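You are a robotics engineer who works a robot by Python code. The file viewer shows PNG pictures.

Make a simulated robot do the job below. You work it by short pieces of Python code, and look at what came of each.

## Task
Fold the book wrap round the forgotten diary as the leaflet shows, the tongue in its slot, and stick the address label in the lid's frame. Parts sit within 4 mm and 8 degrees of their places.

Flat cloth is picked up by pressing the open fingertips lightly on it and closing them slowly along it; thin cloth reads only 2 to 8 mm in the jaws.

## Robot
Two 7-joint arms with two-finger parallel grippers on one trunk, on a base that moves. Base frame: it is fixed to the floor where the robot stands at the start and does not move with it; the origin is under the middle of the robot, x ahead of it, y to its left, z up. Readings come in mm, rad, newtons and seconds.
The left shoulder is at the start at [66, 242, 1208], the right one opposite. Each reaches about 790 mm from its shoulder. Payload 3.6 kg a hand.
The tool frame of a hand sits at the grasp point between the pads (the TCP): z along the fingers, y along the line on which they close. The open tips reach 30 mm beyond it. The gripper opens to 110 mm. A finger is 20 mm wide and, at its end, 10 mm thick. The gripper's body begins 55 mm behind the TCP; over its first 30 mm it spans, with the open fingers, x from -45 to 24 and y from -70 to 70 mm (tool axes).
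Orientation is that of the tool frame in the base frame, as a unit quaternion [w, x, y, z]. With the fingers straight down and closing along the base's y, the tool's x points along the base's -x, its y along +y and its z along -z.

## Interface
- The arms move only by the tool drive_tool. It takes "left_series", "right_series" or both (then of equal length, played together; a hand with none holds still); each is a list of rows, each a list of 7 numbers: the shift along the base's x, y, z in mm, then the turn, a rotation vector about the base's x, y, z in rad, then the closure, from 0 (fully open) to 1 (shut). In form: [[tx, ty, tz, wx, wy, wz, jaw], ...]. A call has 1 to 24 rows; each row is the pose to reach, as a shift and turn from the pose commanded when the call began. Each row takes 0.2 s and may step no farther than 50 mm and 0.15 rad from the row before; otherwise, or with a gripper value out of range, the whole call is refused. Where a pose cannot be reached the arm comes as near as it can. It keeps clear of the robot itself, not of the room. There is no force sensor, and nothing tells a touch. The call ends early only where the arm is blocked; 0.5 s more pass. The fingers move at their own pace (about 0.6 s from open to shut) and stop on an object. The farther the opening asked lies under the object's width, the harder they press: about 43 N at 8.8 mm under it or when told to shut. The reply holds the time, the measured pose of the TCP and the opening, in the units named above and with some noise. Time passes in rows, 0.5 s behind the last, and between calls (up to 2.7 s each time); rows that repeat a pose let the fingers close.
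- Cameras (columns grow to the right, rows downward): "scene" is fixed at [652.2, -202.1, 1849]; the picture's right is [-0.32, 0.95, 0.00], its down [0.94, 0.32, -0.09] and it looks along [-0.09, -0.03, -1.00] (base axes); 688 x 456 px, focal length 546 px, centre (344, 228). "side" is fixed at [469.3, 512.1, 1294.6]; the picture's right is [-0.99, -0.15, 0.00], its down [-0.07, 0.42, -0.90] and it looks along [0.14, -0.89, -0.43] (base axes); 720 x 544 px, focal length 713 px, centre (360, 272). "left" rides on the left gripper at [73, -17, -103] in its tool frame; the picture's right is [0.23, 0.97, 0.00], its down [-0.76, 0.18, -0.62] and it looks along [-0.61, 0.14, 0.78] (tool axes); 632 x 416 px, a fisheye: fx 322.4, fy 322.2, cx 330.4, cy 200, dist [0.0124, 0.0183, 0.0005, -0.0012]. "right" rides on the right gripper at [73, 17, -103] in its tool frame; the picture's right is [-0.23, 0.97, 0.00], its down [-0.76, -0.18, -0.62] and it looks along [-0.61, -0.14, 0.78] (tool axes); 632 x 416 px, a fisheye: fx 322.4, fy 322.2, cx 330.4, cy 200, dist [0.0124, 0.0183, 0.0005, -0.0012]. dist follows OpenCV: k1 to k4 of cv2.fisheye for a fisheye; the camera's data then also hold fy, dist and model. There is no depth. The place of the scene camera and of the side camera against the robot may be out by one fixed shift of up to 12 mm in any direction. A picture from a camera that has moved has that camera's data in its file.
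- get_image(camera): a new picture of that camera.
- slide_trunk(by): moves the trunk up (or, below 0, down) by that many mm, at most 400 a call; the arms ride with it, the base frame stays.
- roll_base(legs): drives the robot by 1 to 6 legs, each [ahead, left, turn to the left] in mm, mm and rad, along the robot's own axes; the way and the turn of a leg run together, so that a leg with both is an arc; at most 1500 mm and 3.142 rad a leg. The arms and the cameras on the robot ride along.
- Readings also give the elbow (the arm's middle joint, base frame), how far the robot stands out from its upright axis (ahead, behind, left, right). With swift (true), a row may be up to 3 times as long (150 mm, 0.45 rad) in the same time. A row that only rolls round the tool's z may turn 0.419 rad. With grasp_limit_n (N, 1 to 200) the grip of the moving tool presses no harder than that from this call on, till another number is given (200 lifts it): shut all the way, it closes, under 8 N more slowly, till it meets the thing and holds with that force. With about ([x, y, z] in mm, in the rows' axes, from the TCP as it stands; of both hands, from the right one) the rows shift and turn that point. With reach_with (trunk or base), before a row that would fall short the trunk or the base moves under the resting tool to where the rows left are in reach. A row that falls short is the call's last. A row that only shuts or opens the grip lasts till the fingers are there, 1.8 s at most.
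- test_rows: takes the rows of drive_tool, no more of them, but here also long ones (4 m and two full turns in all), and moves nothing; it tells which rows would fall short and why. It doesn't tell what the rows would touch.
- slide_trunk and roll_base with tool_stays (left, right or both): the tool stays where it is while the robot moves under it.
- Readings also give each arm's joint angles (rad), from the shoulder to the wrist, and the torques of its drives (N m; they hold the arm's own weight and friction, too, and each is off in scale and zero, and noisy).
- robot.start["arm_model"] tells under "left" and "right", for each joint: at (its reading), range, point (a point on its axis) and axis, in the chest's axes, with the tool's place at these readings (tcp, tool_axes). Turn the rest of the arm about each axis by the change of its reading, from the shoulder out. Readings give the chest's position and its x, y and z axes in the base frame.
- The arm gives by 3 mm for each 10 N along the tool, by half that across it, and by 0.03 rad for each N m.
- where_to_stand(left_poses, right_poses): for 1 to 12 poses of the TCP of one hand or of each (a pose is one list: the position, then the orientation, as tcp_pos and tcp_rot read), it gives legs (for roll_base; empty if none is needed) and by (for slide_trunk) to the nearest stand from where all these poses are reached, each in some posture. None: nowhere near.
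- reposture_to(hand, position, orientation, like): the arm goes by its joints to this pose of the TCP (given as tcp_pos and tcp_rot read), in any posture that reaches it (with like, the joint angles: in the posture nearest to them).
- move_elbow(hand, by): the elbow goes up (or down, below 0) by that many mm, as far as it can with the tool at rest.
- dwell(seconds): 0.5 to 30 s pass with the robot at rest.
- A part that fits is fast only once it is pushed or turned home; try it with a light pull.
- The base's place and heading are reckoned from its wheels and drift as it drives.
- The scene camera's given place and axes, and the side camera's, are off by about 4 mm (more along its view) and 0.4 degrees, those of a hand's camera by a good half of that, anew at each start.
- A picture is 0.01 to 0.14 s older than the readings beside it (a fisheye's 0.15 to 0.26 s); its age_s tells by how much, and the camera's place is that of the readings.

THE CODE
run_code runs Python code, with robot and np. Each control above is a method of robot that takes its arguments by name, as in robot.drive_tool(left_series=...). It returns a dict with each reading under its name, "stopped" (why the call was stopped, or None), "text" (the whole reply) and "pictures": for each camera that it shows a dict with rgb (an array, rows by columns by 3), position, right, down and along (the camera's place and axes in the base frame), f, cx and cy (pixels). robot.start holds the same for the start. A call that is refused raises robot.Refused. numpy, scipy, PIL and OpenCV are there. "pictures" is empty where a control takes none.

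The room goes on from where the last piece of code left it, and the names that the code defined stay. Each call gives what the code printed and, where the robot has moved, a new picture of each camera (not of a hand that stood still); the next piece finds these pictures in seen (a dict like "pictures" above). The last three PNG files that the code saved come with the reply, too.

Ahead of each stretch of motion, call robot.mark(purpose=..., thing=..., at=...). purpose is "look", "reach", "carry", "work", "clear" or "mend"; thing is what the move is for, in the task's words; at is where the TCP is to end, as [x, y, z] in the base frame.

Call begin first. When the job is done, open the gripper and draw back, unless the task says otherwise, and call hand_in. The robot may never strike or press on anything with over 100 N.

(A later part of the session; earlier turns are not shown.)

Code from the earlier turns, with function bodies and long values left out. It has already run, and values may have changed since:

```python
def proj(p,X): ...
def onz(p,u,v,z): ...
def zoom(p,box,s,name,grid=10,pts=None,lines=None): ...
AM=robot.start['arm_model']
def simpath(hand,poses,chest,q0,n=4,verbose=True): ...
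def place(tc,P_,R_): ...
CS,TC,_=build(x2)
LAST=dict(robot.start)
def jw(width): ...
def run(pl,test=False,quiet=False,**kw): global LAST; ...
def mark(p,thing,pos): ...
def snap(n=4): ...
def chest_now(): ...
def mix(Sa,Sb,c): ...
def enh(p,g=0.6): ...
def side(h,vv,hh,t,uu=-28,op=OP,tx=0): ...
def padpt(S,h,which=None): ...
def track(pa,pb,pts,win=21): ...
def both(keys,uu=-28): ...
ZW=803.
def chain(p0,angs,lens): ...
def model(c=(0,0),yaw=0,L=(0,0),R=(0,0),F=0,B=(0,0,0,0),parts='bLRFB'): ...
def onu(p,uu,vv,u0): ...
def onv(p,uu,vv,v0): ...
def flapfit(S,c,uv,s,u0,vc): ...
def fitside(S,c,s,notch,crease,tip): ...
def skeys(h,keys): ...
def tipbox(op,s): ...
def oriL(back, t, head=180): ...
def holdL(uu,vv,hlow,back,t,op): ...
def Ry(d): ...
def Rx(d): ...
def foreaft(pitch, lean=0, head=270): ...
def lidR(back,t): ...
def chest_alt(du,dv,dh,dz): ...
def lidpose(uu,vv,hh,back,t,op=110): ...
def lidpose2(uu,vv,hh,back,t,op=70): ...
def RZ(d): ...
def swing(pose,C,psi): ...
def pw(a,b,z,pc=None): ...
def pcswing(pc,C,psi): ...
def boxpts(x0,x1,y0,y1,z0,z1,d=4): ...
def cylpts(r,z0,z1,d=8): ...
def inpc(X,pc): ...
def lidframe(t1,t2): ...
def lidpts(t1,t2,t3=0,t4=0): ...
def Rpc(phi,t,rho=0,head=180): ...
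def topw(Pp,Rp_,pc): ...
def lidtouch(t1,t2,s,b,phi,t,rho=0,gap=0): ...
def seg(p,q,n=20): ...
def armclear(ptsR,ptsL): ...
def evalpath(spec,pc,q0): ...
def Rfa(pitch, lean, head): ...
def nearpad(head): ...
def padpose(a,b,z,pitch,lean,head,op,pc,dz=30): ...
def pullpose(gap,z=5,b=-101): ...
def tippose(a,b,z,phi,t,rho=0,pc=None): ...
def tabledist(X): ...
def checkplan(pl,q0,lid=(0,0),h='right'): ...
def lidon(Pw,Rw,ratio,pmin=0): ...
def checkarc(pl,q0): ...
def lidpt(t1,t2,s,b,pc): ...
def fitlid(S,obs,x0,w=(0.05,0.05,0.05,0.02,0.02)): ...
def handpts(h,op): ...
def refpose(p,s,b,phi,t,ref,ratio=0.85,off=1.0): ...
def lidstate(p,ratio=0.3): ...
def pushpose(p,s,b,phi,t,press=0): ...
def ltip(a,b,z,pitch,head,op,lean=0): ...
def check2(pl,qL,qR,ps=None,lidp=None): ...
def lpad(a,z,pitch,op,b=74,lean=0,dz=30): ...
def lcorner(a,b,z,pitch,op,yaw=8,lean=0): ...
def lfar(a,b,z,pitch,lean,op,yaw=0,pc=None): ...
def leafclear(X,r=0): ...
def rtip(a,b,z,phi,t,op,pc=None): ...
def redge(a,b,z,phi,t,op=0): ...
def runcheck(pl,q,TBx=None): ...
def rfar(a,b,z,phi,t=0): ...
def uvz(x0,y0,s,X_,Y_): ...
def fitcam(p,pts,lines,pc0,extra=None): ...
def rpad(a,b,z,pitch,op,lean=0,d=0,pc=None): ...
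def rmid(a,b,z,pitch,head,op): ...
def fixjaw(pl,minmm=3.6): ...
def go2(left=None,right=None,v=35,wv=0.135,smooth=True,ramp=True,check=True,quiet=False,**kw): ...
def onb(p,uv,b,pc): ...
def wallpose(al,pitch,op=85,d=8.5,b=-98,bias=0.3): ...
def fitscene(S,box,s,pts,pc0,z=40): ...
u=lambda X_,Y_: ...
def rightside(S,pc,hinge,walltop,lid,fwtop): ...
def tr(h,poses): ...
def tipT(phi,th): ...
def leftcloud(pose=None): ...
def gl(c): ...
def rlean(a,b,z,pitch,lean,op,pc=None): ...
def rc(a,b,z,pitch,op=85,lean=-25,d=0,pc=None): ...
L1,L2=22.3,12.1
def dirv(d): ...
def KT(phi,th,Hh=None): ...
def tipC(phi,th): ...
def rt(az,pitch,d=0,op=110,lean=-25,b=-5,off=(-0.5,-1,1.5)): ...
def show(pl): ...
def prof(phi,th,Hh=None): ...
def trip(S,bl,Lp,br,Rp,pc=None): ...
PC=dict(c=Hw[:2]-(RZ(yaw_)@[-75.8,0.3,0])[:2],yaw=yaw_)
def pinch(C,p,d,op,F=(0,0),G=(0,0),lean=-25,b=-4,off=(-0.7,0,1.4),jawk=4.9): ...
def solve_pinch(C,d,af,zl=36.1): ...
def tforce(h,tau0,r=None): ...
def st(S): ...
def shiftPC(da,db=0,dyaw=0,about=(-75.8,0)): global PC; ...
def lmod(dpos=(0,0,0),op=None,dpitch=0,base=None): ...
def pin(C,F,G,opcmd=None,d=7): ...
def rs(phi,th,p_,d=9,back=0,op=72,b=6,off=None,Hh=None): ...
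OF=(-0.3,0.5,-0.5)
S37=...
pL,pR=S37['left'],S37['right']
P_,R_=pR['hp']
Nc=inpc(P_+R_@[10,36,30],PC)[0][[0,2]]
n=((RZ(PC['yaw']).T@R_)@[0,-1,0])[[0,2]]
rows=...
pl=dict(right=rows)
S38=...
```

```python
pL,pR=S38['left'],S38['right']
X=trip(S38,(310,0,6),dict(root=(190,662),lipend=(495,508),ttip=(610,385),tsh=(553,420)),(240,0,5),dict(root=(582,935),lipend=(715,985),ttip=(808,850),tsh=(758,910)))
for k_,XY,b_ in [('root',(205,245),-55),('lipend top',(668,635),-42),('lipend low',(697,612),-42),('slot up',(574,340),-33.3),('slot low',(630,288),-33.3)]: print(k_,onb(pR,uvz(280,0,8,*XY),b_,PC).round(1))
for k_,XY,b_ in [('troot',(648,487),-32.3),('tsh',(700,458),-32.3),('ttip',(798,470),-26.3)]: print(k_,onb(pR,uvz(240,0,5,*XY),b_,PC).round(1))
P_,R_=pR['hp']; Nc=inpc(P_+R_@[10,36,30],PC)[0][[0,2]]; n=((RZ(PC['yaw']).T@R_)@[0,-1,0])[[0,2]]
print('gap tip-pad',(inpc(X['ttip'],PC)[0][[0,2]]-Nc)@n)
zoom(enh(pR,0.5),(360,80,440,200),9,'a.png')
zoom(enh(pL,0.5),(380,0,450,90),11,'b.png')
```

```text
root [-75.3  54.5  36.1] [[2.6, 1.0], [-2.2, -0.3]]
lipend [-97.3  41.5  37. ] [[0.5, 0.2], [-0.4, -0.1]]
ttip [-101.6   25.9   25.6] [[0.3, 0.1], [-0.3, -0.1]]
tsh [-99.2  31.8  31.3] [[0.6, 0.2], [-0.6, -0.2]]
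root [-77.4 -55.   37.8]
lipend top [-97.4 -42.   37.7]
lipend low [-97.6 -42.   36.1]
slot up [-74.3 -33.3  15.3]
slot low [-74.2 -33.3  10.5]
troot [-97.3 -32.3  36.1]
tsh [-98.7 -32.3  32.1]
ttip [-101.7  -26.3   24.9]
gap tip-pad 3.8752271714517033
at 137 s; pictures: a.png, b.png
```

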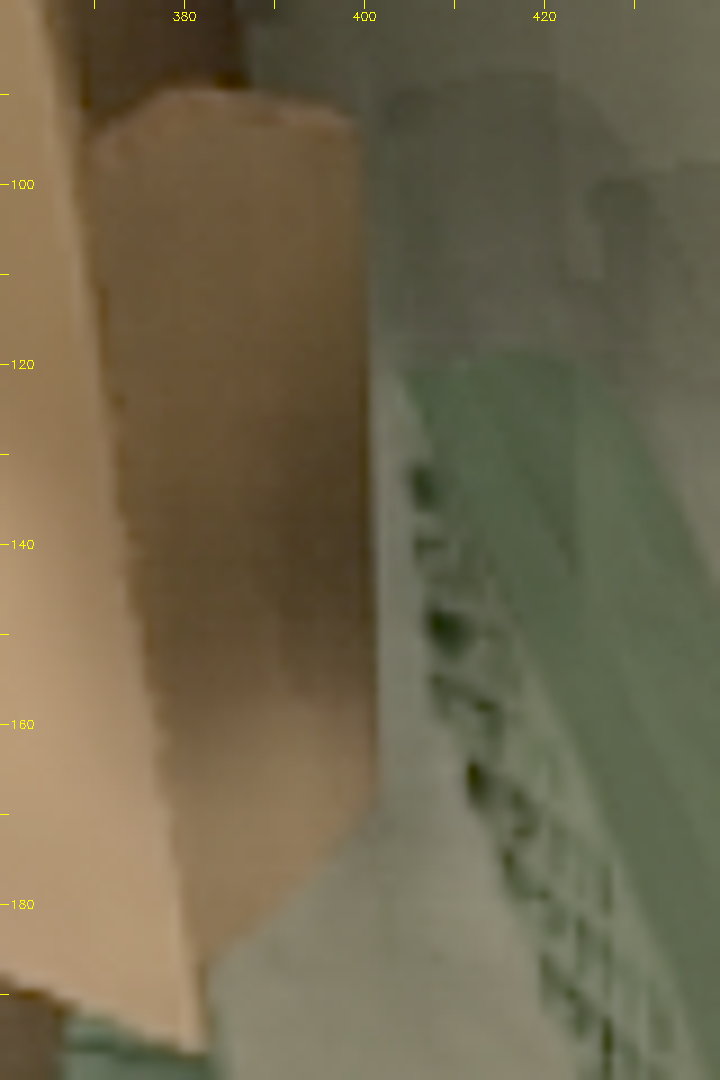

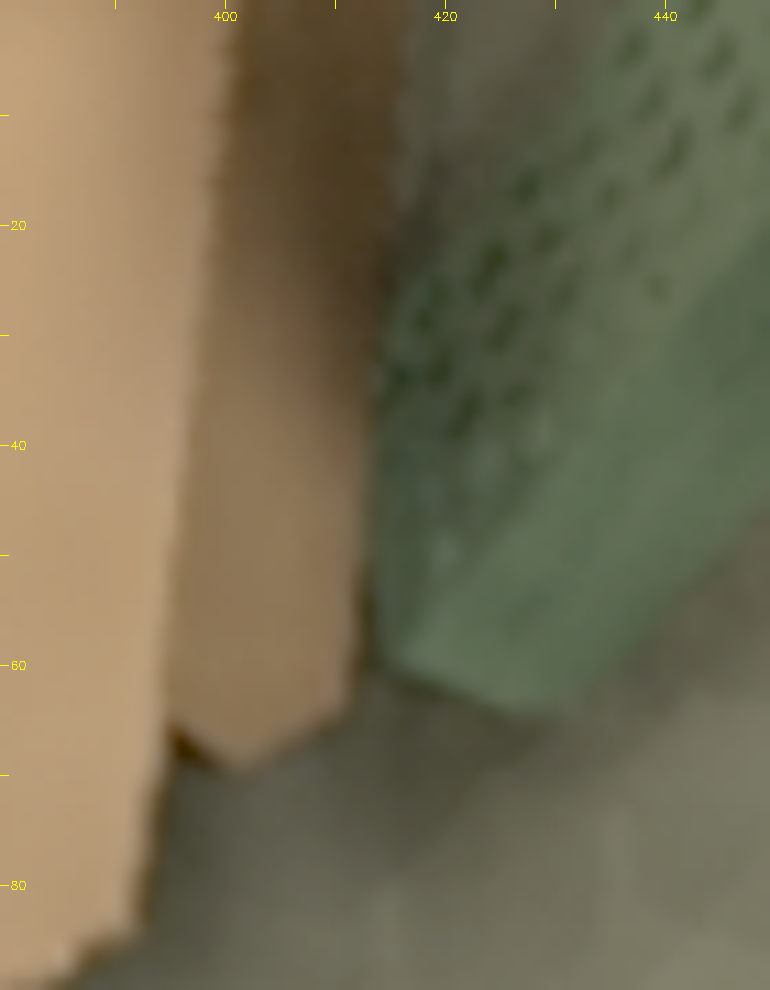

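```python
HH=np.array([-75.3,36.6]); ch=chest_now(); TL=leftcloud()
def nv(p_): return np.array([np.cos(np.radians(p_)),np.sin(np.radians(p_))])
def rk(phi,p_,d=7,over=0,op=110,b=2,off=None,Hh=None,lean=-25):
    K=KT(phi,0,Hh)[0]; return rt(K-(0.95-over)*nv(p_),p_,d,op=op,b=b,off=off or OF,lean=lean)
def redgeL(phi,r,p_,op=110,b=2,off=None,over=0,lean=-25):
    return rt(HH+r*dirv(phi)+(0.9-over)*dirv(phi-90),p_,0,op=op,b=b,off=off or OF,lean=lean)
OD=(-0.3,0.5,0.8); OF=(0,0.5,-0.3)
rows=[rt((-104,19),39,0,op=82,b=3,off=OF),rt((-107,31),33,0,op=96,b=2,off=OF),rt((-102,43),28,0,b=2,off=OF),rt((-94,41),26,0,b=2,off=OD),
      redgeL(15,18.5,26,off=OD),redgeL(35,19.5,27,off=OD),redgeL(50,22.3,28,off=OD),rk(50,28,7,0.4,off=OD),
      rk(51,36,7,0.6),rk(52,44,7,1.0),rk(53,52,7,1.6),rk(54,60,7,2.2),rk(55,68,7,2.6)]
pl=dict(right=rows); show(pl)
print(run(pl,test=True))
print(tr('right',rows+[rk(64,77,7,2.6),rk(72,84,7,2.6)]))
show(dict(right=[rk(64,77,7,2.6),rk(72,84,7,2.6)]))
o=simpath('right',[(k[0],k[1]) for k in [rows[3],rows[-1],rk(64,77,7,2.6),rk(72,84,7,2.6)]],ch,LAST['right_joint angles'],verbose=False)
for q,e,A in o: print('   ',round(e,1),q.round(2),'elbow',A[3].round(0),'wrist',A[5].round(0))
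```

```text
op 82 corner [-103.6    2.5   18.8] pitch 39.0 D 33.2 far [-39.8   2.5  70.4] low 12.8 body 60 L 49
op 96 corner [-106.6    1.5   30.7] pitch 33.0 D 29.5 far [-26.1   1.5  83. ] low 25.5 body 80 L 54
op 110 corner [-101.7    1.5   42.7] pitch 28.0 D 20.4 far [-4.5  1.5 94.3] low 38.2 body 99 L 57
op 110 corner [-93.4   1.5  39.6] pitch 26.0 D 15.0 far [ 5.5  1.5 87.8] low 35.4 body 98 L 53
op 110 corner [-92.8   1.5  31.3] pitch 26.0 D 18.1 far [ 6.1  1.5 79.5] low 27.1 body 90 L 50
op 110 corner [-91.2   1.5  24.7] pitch 27.0 D 19.5 far [ 6.8  1.5 74.7] low 20.4 body 82 L 47
op 110 corner [-89.7   1.5  18.7] pitch 28.0 D 21.1 far [ 7.4  1.5 70.3] low 14.2 body 75 L 46
op 110 corner [-86.2   1.5  11.7] pitch 28.0 D 21.3 far [10.9  1.5 63.3] low 7.2 body 68 L 45
op 110 corner [-85.1   1.5  13.1] pitch 36.0 D 21.7 far [ 3.9  1.5 77.8] low 7.6 body 63 L 45
op 110 corner [-83.6   1.5  13.8] pitch 44.0 D 21.8 far [-4.5  1.5 90.2] low 7.2 body 56 L 45
op 110 corner [-82.3   1.5  14.9] pitch 52.0 D 21.4 far [-14.5   1.5 101.5] low 7.4 body 48 L 44
op 110 corner [-81.1   1.5  16.1] pitch 60.0 D 20.7 far [-26.1   1.5 111.4] low 7.9 body 40 L 44
op 110 corner [-80.3   1.5  17.3] pitch 68.0 D 19.8 far [-39.1   1.5 119.3] low 8.5 body 31 L 44
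test 13 rows: every row is in reach
True
every row is in reach
op 110 corner [-77.2   1.5  16.7] pitch 77.0 D 19.8 far [-52.5   1.5 123.9] low 7.5 body 19 L 44
op 110 corner [-74.4   1.5  16.5] pitch 84.0 D 19.9 far [-62.9   1.5 125.9] low 5.8 body 10 L 44
    0.0 [ 1.    0.91 -1.3   2.1   1.05 -1.16  0.05] elbow [-439. -250. 1076.] wrist [-249.  -33. 1050.]
    0.0 [ 0.54  0.89 -1.31  2.18 -0.32 -1.1   0.39] elbow [-510. -231. 1011.] wrist [-357.    7.  947.]
    0.0 [ 0.48  0.86 -1.33  2.12 -0.61 -1.11  0.5 ] elbow [-520. -223. 1000.] wrist [-371.   12.  919.]
    0.0 [ 0.45  0.83 -1.35  2.06 -0.82 -1.14  0.59] elbow [-524. -216.  992.] wrist [-379.   15.  895.]
at 137 s; pictures: scene, side
```

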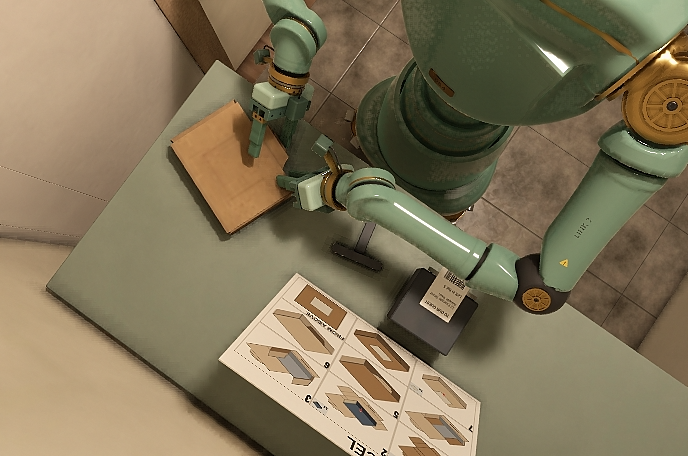

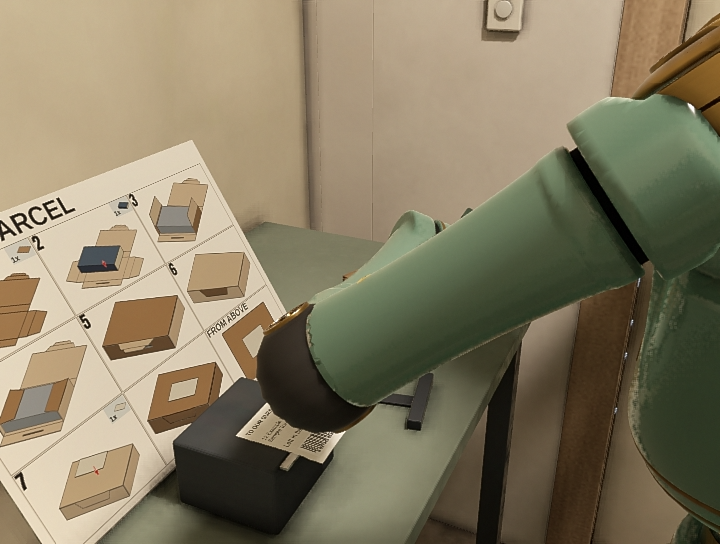

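```python
for b_,ln in [(2,-25),(10,-25),(16,-25),(16,-18),(16,-32)]:
    k_=rk(55,68,7,2,b=b_,lean=ln); c_=place(TC['right'],k_[0],k_[1]); K,T=KT(55,103)
    F,B=handpts('right',110)
    print(b_,ln,proj(c_,np.array([pw(-73.4,-33.3,16),pw(-73.4,-33.3,11.4),pw(T[0],-26.3,T[1]),pw(K[0],-32,K[1]),pw(K[0],-42,K[1])])).round(0).tolist(),inpc(c_['position'],PC).round(0),'L %.0f'%TL.query(k_[0]+np.vstack([F,B])@k_[1].T)[0].min())
```

```text
2 -25 [[439.0, 45.0], [448.0, 41.0], [448.0, 61.0], [460.0, 70.0], [463.0, 49.0]] [[-151. -113.   86.]] L 44
10 -25 [[440.0, 28.0], [449.0, 24.0], [449.0, 45.0], [462.0, 53.0], [465.0, 30.0]] [[-151. -105.   86.]] L 36
16 -25 [[440.0, 14.0], [450.0, 11.0], [450.0, 33.0], [464.0, 40.0], [466.0, 14.0]] [[-151.  -99.   86.]] L 30
16 -18 [[435.0, 9.0], [444.0, 6.0], [446.0, 27.0], [458.0, 28.0], [458.0, 2.0]] [[-163.  -87.   91.]] L 27
16 -32 [[446.0, 22.0], [456.0, 18.0], [455.0, 40.0], [470.0, 53.0], [475.0, 30.0]] [[-138. -109.   80.]] L 32
at 137 s; pictures: none, as the robot has not moved
```

```python
B0=14
rows=[rt((-104,19),39,0,op=82,b=5,off=OF),rt((-107,31),33,0,op=96,b=9,off=OF),rt((-102,43),28,0,b=12,off=OF),rt((-94,41),26,0,b=B0,off=OD),
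      redgeL(15,18.5,26,off=OD,b=B0),redgeL(35,19.5,27,off=OD,b=B0),redgeL(50,22.3,28,off=OD,b=B0),rk(50,28,7,0.4,off=OD,b=B0),
      rk(50.5,33,7,0.5,b=B0),rk(51,38,7,0.6,b=B0),rk(51.5,43,7,0.8,b=B0)]
Lr=[lmod((0.15,-0.2,-1.5))]+[lmod((0.3,-0.4,-3))]*(len(rows)-1)
pl=dict(right=rows,left=Lr)
if run(pl,test=True):
    mark('work','lip and tongue of the book wrap',rows[-1][0]); run(pl)
    S39=snap(6); st(S39)
    zoom(enh(S39['right'],0.55),(300,0,520,220),5,'a.png')
    zoom(enh(S39['left'],0.7),(310,0,470,160),6,'b.png')
    zoom(mix(S38,S39,'left'),(130,0,460,250),3,'c.png')
```

```text
test 11 rows: every row is in reach
NOTE ["left joints allow a turn about the tool's z of: [2.967, -4.363]", "right joints allow a turn about the tool's z of: [4.014, -4.189]"]
t 140.5 stopped None base [138.5, -77.2, -0.498] chest [177.7, -96.1, 1210.4] out [523.0, 301.0, 403.0, 530.0]
left tcp [-142.42  110.2   858.9 ] meas-cmd [-1.59  1.23 15.39] rot(mrad) [-34.57 -43.93   3.66] w 19.2 elbow [-217.  533. 1016.]
    q [0.969, 0.417, -1.426, 1.772, -2.737, 0.84, -0.733] tau [4.31, 3.18, -0.58, -2.49, 0.53, 2.26, 0.14]
right tcp [-153.5    30.55  877.3 ] meas-cmd [-0.09  1.12  0.1 ] rot(mrad) [5.98 3.49 0.96] w 110.0 elbow [-462. -237. 1039.]
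    q [0.777, 0.867, -1.265, 2.157, 0.494, -1.124, 0.159] tau [14.46, 3.52, 8.49, 2.84, -0.85, 0.13, 0.0]
R near [-83.7  14.2  13.8] far [-2.9 13.9 88.4] pitch 42.7 op 110.0
L far [-58.5  79.2  36.6] near [-74.2  79.7  25.6]
at 141 s; pictures: scene, right, side, a.png, b.png, c.png
```

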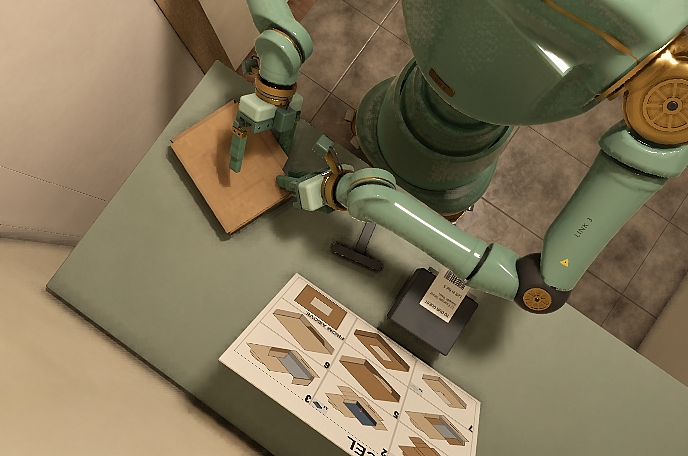

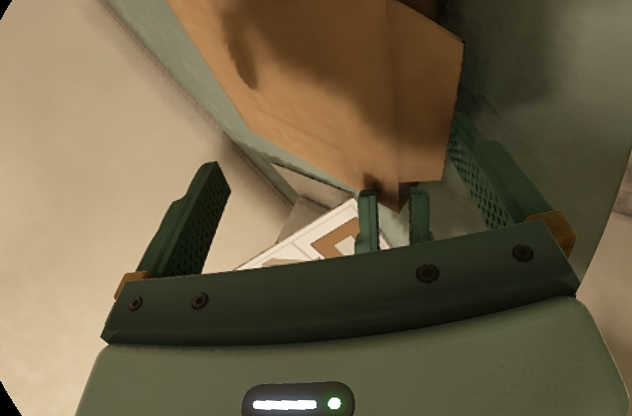

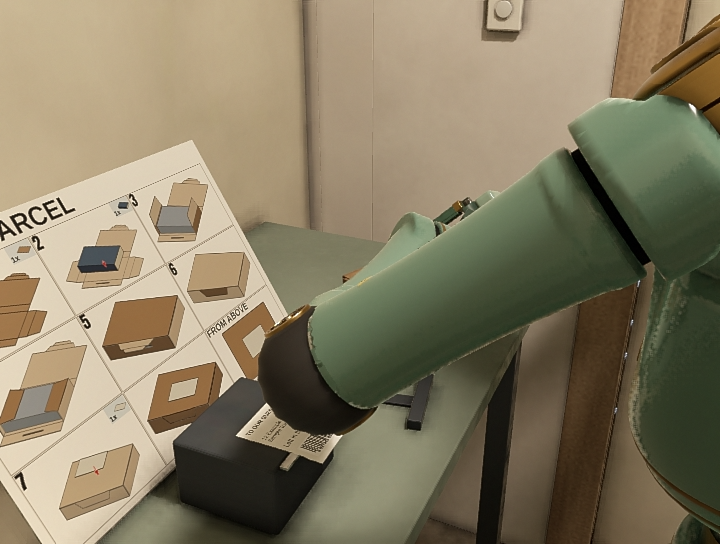

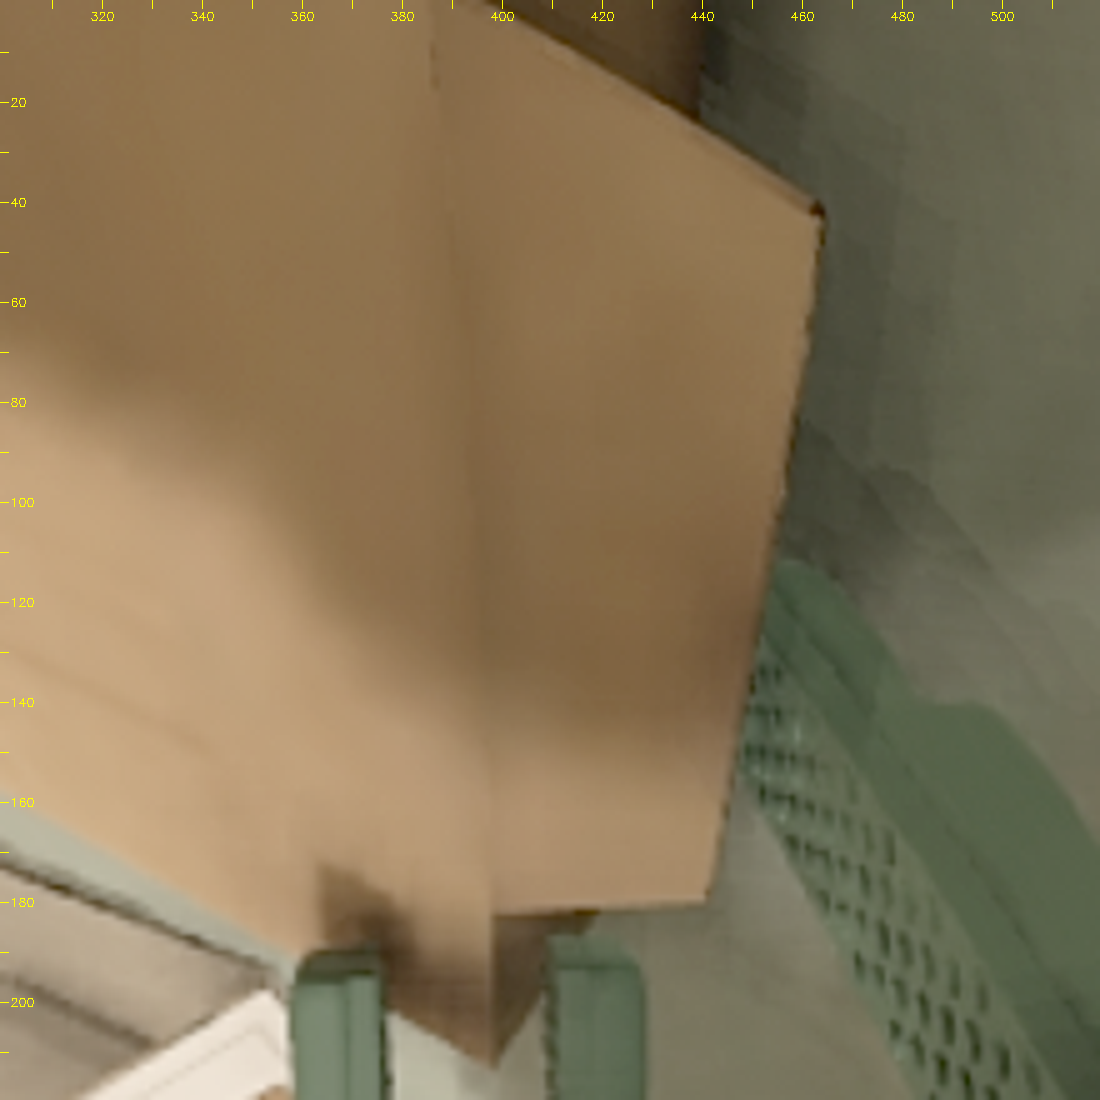

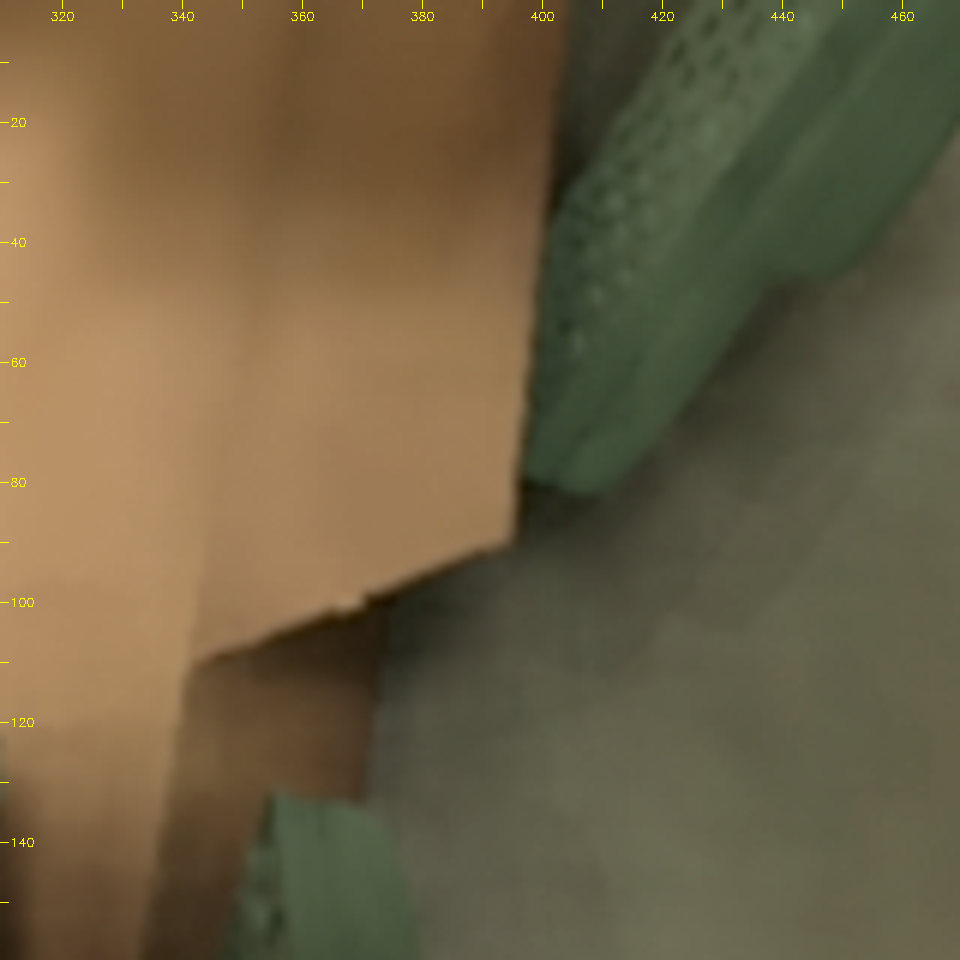

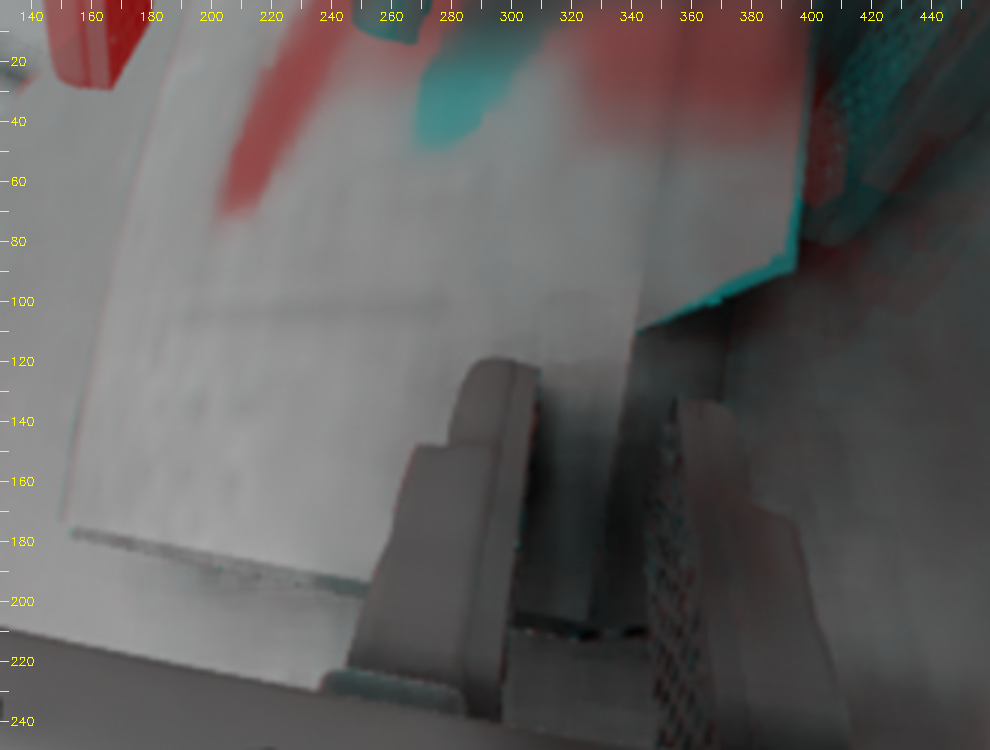

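```python
pL,pR=S39['left'],S39['right']
X=trip(S39,(310,0,6),dict(root=(190,662),lipend=(513,540)),(300,0,5),dict(root=(492,916),lipend=(706,903)))
for k_,XY,b_ in [('lipend top',(822,220),-42),('lipend low',(820,200),-42)]: print(k_,onb(pR,uvz(300,0,5,*XY),b_,PC).round(1))
def padrel(S,Xp):
    P_,R_=S['right']['hp']; Nc=inpc(P_+R_@[10,S['right']['wd']/2,30],PC)[0][[0,2]]; n=((RZ(PC['yaw']).T@R_)@[0,-1,0])[[0,2]]
    v=np.array(Xp)-Nc; return 'gap %.1f d %.1f'%(v@n,v@[-n[1],n[0]])
print(padrel(S39,inpc(X['lipend'],PC)[0][[0,2]]), padrel(S39,onb(pR,uvz(300,0,5,822,220),-42,PC)[[0,2]]),'H',padrel(S39,HH))
```

```text
root [-73.1  54.5  36.5] [[-2.4, -0.5], [2.1, 0.1]]
lipend [-94.9  41.7  29.8] [[-3.3, -0.4], [2.9, 0.6]]
lipend top [-94.2 -42.   31.4]
lipend low [-93.4 -42.   29.6]
gap 2.6 d 19.3 gap 4.2 d 20.0 H gap 21.6 d 11.0
at 141 s; pictures: none, as the robot has not moved
```

```python
def lt(az,pitch,d=0,op=110,lean=25,b=20,off=(0,0,1.5),yaw=0):
    R_=RZ(yaw)@Rfa(pitch,lean,270); p_=np.radians(pitch)
    C=np.array([az[0],b,az[1]])+(d+0.7)*np.array([np.sin(p_),0,-np.cos(p_)])-np.array(off)
    return (*topw(C-R_@[-10 if lean>=0 else 10,op/2,30],R_,PC),jw(op))
ch=chest_now()
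for ln in [0,15,25,35,45,55]:
    ks=[lt((-95,45),35,op=40,lean=35,b=75),lt((-105,25),50,op=80,lean=(35+ln)/2,b=45),lt((-90,8),65,lean=ln),lt((-79,12),78,lean=ln)]
    print(ln,tr('left',ks))
    o=simpath('left',[(k[0],k[1]) for k in ks],ch,LAST['left_joint angles'],verbose=False)
    q,e,A=o[-1]; F,B=handpts('left',110); print('   ',round(e,1),q.round(2),'elbow',A[3].round(0),'wrist',A[5].round(0),'body',tabledist(ks[-1][0]+B@ks[-1][1].T).round(0))
print(AM['left']['range'])
```

```text
0 left hand would fall short: row 1, 2, 3, 4 (row 1: joint 5 at its end (1 is at the shoulder); short by 9.0 mm and 0.017 rad; another posture of the arm reaches the last pose; with reach_with the robot looks for a place from which the rows are in reach)
    100.5 [ 1.81 -0.38 -2.32  1.62 -2.84  1.47  0.33] elbow [-211.  292. 1221.] wrist [-294.  102. 1018.] body 14.0
15 left hand would fall short: row 1, 2, 3, 4 (row 1: joint 5 at its end (1 is at the shoulder); short by 9.0 mm and 0.017 rad; another posture of the arm reaches the last pose; with reach_with the robot looks for a place from which the rows are in reach)
    105.5 [ 1.88 -0.38 -2.37  1.67 -2.84  1.27  0.4 ] elbow [-212.  293. 1239.] wrist [-286.  116. 1023.] body 12.0
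25 left hand would fall short: row 1, 2, 3, 4 (row 1: joint 5 at its end (1 is at the shoulder); short by 9.0 mm and 0.017 rad; another posture of the arm reaches the last pose; with reach_with the robot looks for a place from which the rows are in reach)
    27.1 [-0.15 -0.38 -0.48  1.66 -2.84  0.31 -2.41] elbow [-536.  367.  927.] wrist [-307.  191.  904.] body 10.0
35 left hand would fall short: row 1, 2, 3, 4 (row 1: joint 5 at its end (1 is at the shoulder); short by 9.0 mm and 0.017 rad; another posture of the arm reaches the last pose; with reach_with the robot looks for a place from which the rows are in reach)
    6.0 [-0.07 -0.29 -0.47  1.69 -2.64  0.5  -2.57] elbow [-511.  389.  913.] wrist [-281.  213.  906.] body 7.0
45 left hand would fall short: row 1, 2, 3, 4 (row 1: joint 5 at its end (1 is at the shoulder); short by 9.0 mm and 0.017 rad; another posture of the arm reaches the last pose; with reach_with the robot looks for a place from which the rows are in reach)
    0.0 [ 0.2   0.05 -0.75  1.66 -2.52  0.37 -2.15] elbow [-416.  471.  898.] wrist [-249.  234.  901.] body 4.0
55 left hand would fall short: row 1, 2, 3, 4 (row 1: joint 5 at its end (1 is at the shoulder); short by 9.0 mm and 0.017 rad; another posture of the arm reaches the last pose; with reach_with the robot looks for a place from which the rows are in reach)
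    0.0 [ 0.6   0.32 -1.2   1.59 -2.47  0.05 -1.54] elbow [-299.  522.  941.] wrist [-214.  249.  895.] body 1.0
[[-1.15192, 2.96706], [-0.40143, 2.56563], [-2.56563, 2.56563], [0.03491, 2.51327], [-2.86234, 2.86234], [-2.86234, 2.86234], [-3.00197, 3.00197]]
at 141 s; pictures: scene, side
```

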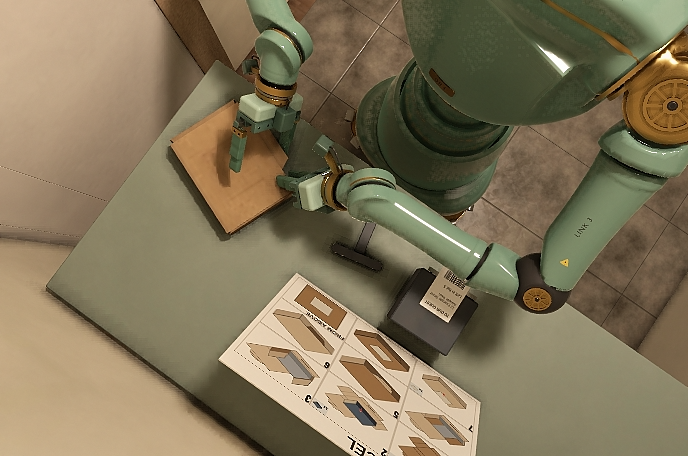

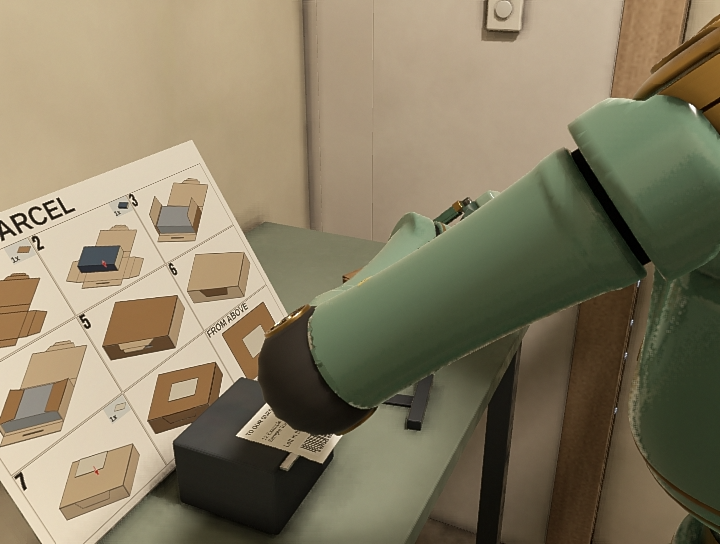

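```python
OF=(0,0.5,-0.5)
rows=[rt((-91.5,25.5),50.5,9.5,b=B0,off=OF),rt((-88.5,30),58,9,b=B0,off=OF),rt((-86.5,32.6),65.5,8,b=B0,off=OF),rt((-85.8,34.8),73,7.5,b=B0,off=OF),rt((-85.6,36.6),80,7.3,b=B0,off=OF),rt((-85.6,36.6),80,7.3,b=B0,off=OF),
      rt((-91,28),72.5,8,b=B0,off=OF),rt((-97,22.5),65,7,op=96,b=12,off=OF),rt((-101,17),57.5,0,op=82,b=10,off=OF)]
pl=dict(right=rows); TL=leftcloud(); show(pl)
if run(pl,test=True):
    mark('work','tongue of the book wrap',rows[4][0]); run(pl)
    S40=snap(6); st(S40)
    zoom(enh(S40['right'],0.55),(240,0,460,220),5,'a.png')
    zoom(enh(S40['left'],0.7),(310,0,470,160),6,'b.png')
    zoom(mix(S39,S40,'left'),(130,0,460,250),3,'c.png')
```

```text
op 110 corner [-83.6  13.5  19.5] pitch 50.5 D 18.5 far [-13.7  13.5 104.4] low 12.2 body 54 L 33
op 110 corner [-80.3  13.5  25.4] pitch 58.0 D 12.2 far [-22.   13.5 118.6] low 17.3 body 51 L 33
op 110 corner [-78.6  13.5  29.5] pitch 65.5 D 7.8 far [-33.   13.5 129.6] low 20.8 body 46 L 33
op 110 corner [-78.   13.5  32.9] pitch 73.0 D 4.3 far [-45.8  13.5 138.1] low 23.8 body 40 L 33
op 110 corner [-77.7  13.5  35.7] pitch 80.0 D 1.3 far [-58.6  13.5 144. ] low 26.4 body 34 L 34
op 110 corner [-77.7  13.5  35.7] pitch 80.0 D 1.3 far [-58.6  13.5 144. ] low 26.4 body 34 L 34
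op 110 corner [-82.7  13.5  25.9] pitch 72.5 D 12.4 far [-49.6  13.5 130.8] low 16.8 body 34 L 33
op 96 corner [-90.   11.5  19.7] pitch 65.0 D 21.5 far [-49.5  11.5 106.8] low 11.1 body 32 L 36
op 82 corner [-100.4    9.5   17.1] pitch 57.5 D 29.9 far [-56.4   9.5  86.3] low 9.1 body 38 L 42
test 9 rows: every row is in reach
NOTE ["right joints allow a turn about the tool's z of: [3.84, -4.363]"]
t 142.7 stopped None base [138.5, -77.2, -0.498] chest [178.2, -96.7, 1211.5] out [487.0, 301.0, 403.0, 532.0]
left tcp [-141.7   110.93  859.2 ] meas-cmd [-0.87  1.96 15.69] rot(mrad) [-33.38 -44.63   6.11] w 19.5 elbow [-217.  533. 1016.]
    q [0.967, 0.415, -1.426, 1.768, -2.737, 0.838, -0.733] tau [3.95, 3.02, -0.99, -2.76, 0.64, 2.32, 0.19]
right tcp [-193.65   39.27  871.5 ] meas-cmd [-1.7  -0.22 -0.08] rot(mrad) [ 2.69 -0.02 -2.04] w 81.5 elbow [-507. -230. 1008.]
    q [0.541, 0.878, -1.276, 2.238, -0.058, -1.147, 0.304] tau [10.22, 3.93, 6.26, 3.77, -0.87, -0.09, 0.01]
R near [-101.3    8.    17.1] far [-57.4   7.8  85.7] pitch 57.4 op 81.5
L far [-57.8  79.7  36.8] near [-73.7  80.2  25.6]
at 143 s; pictures: scene, right, side, a.png, b.png, c.png
```

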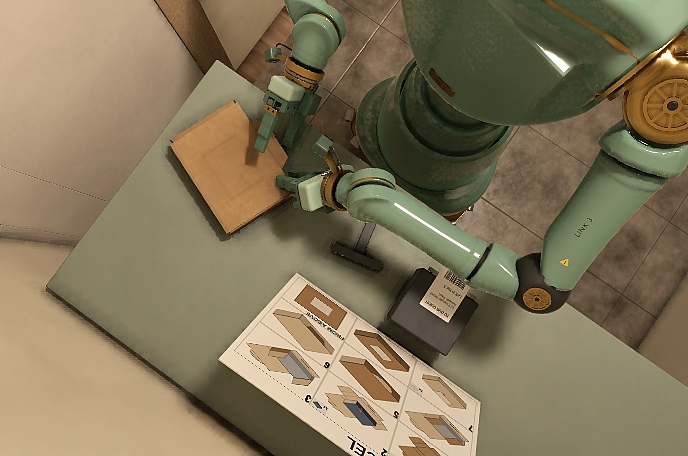

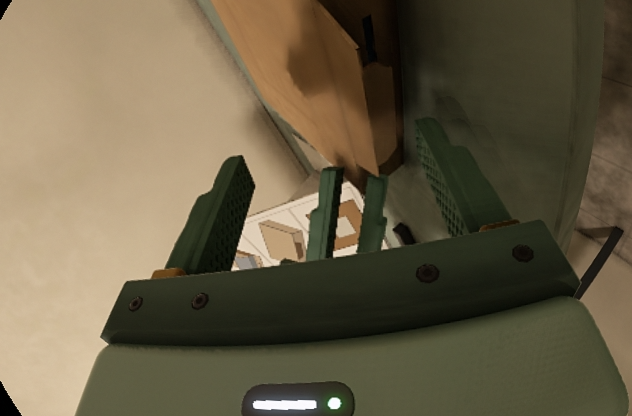

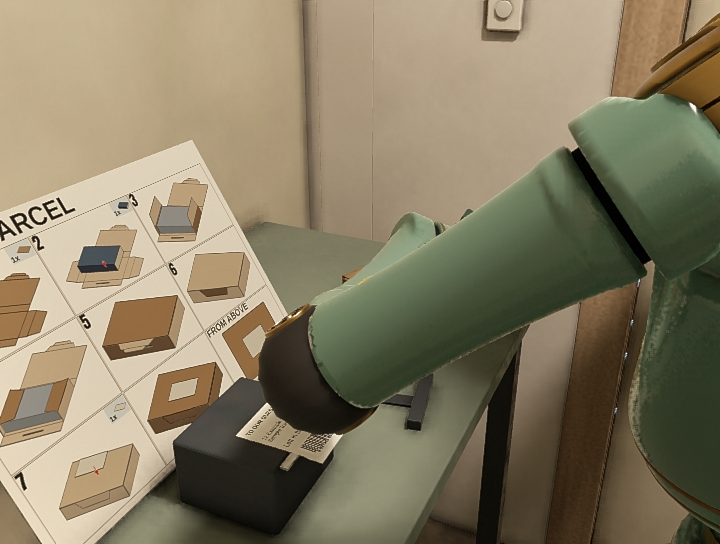

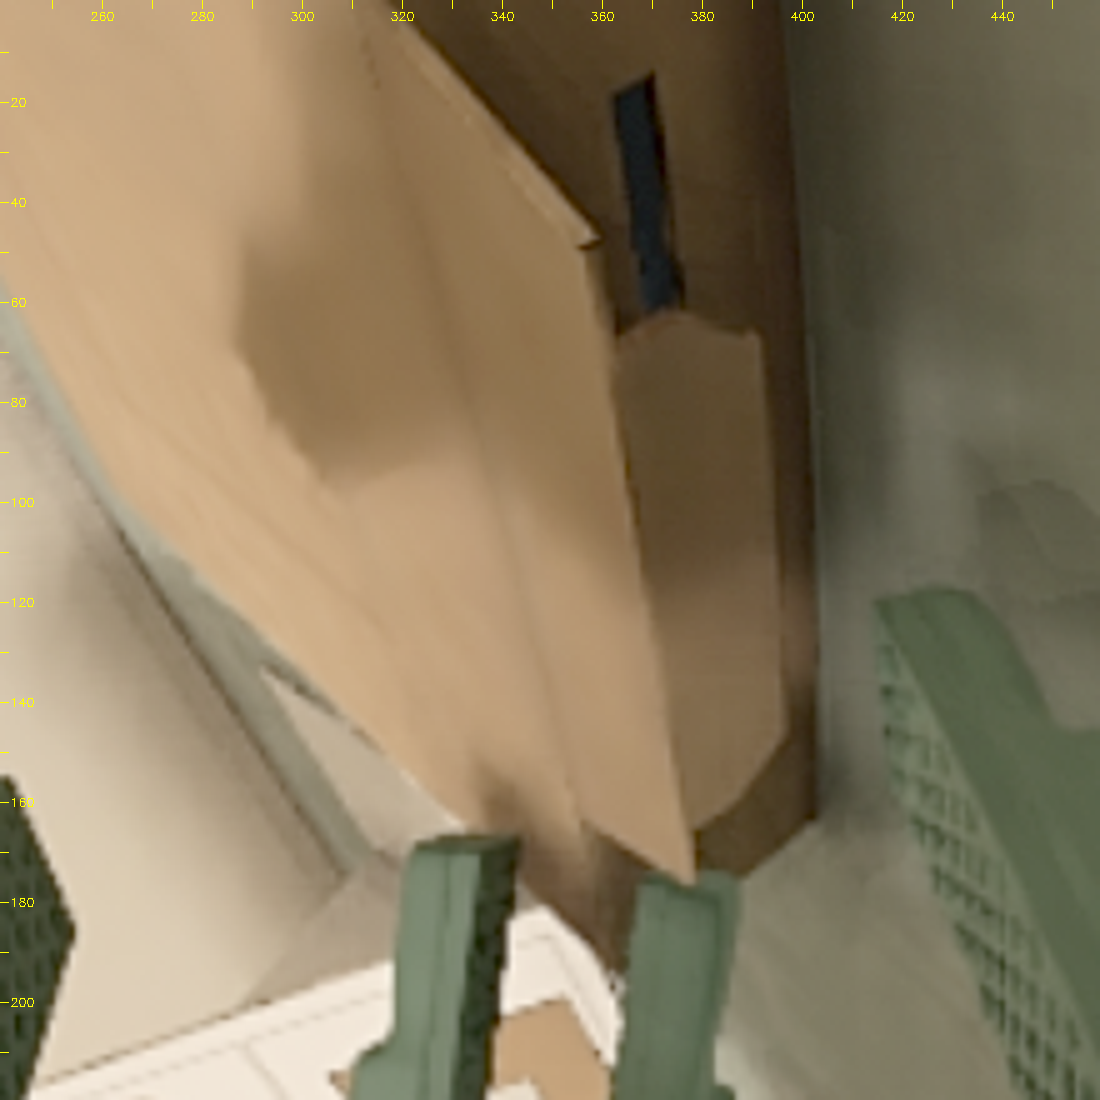

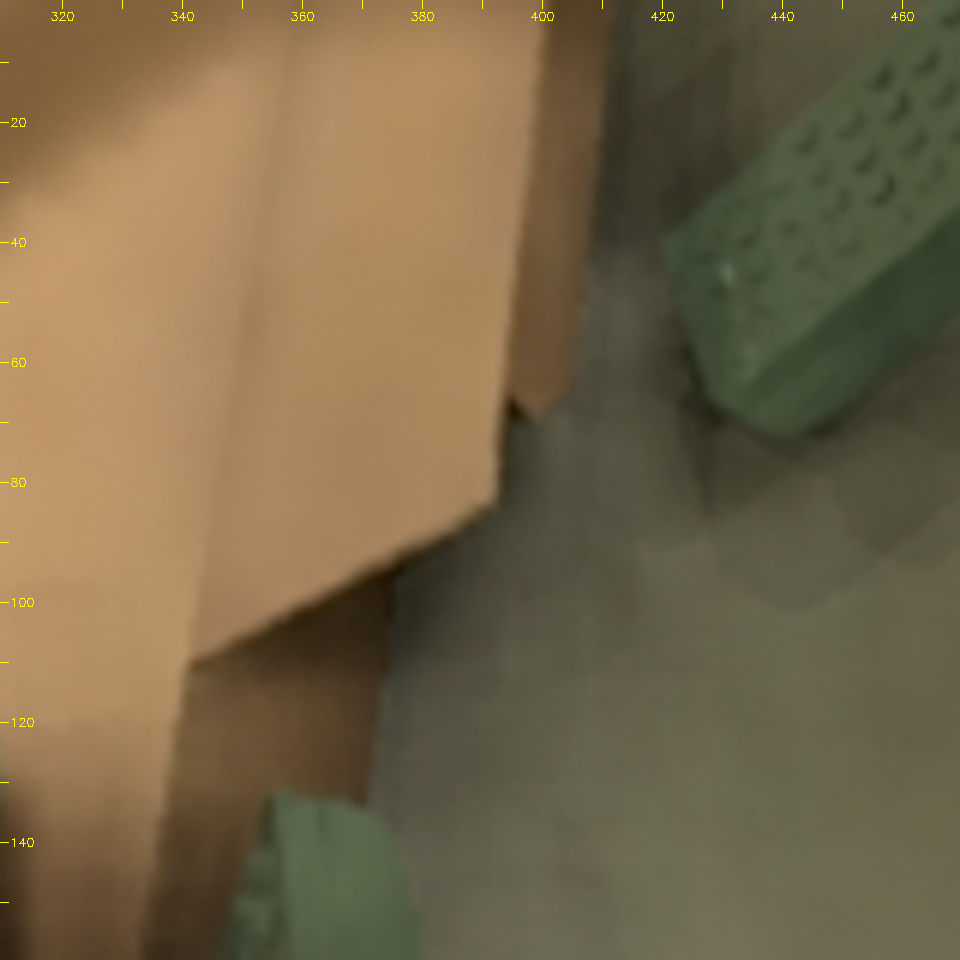

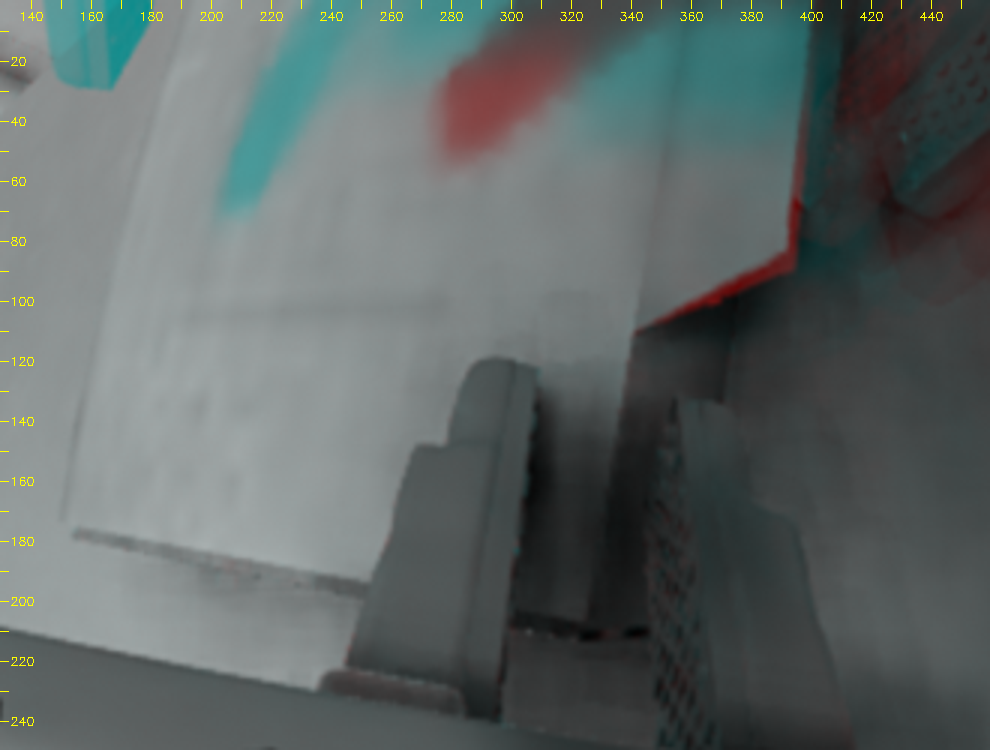

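```python
pL,pR=S40['left'],S40['right']
X=trip(S40,(310,0,6),dict(root=(188,662),lipend=(497,500),ttip=(571,390),tsh=(535,422)),(240,0,5),dict(root=(580,818),lipend=(693,884),ttip=(786,735),tsh=(735,800)))
for k_,XY,b_ in [('lipend top',(580,248),-42),('lipend low',(602,240),-42),('slot up',(612,94),-33.3),('slot low',(654,71),-33.3),('troot',(620,350),-32.3),('tsh',(680,318),-32.3),('ttip',(761,335),-26.3)]: print(k_,onb(pR,uvz(240,0,5,*XY),b_,PC).round(1))
print('wall corner L',onb(pR,uvz(240,0,5,818,818),99.3,PC).round(1))
print('hinge R',[inpc(onz(pR,*uvz(240,0,5,*XY),ZW-4),PC)[0].round(1) for XY in [(783,5),(806,300),(818,650)]])
print(inpc(pR['position'],PC).round(1))
zoom(enh(pR,0.5),(335,0,415,90),11,'a.png')
zoom(enh(pR,0.5),(335,130,425,210),10,'b.png')
```

```text
root [-73.7  55.2  36.7] [[-0.0, -0.0], [0.0, 0.0]]
lipend [-96.4  41.9  37.4] [[-0.8, -0.4], [0.6, 0.3]]
ttip [-97.2  26.8  24.2] [[-0.2, -0.1], [0.2, 0.1]]
tsh [-96.5  32.6  30.8] [[-0.6, -0.3], [0.5, 0.2]]
lipend top [-96.7 -42.   38.3]
lipend low [-97.1 -42.   36.8]
slot up [-73.6 -33.3  16.4]
slot low [-73.7 -33.3  11.9]
troot [-97.  -32.3  36.8]
tsh [-97.6 -32.3  31.8]
ttip [-97.9 -26.3  24.8]
wall corner L [-73.7  99.3  -2.3]
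hinge R [array([-72.9, -32.2,  -4. ]), array([-73.1,   2.2,  -4. ]), array([-72.6,  61.1,  -4. ])]
[[-165.9 -106.2   85.9]]
at 143 s; pictures: a.png, b.png
```

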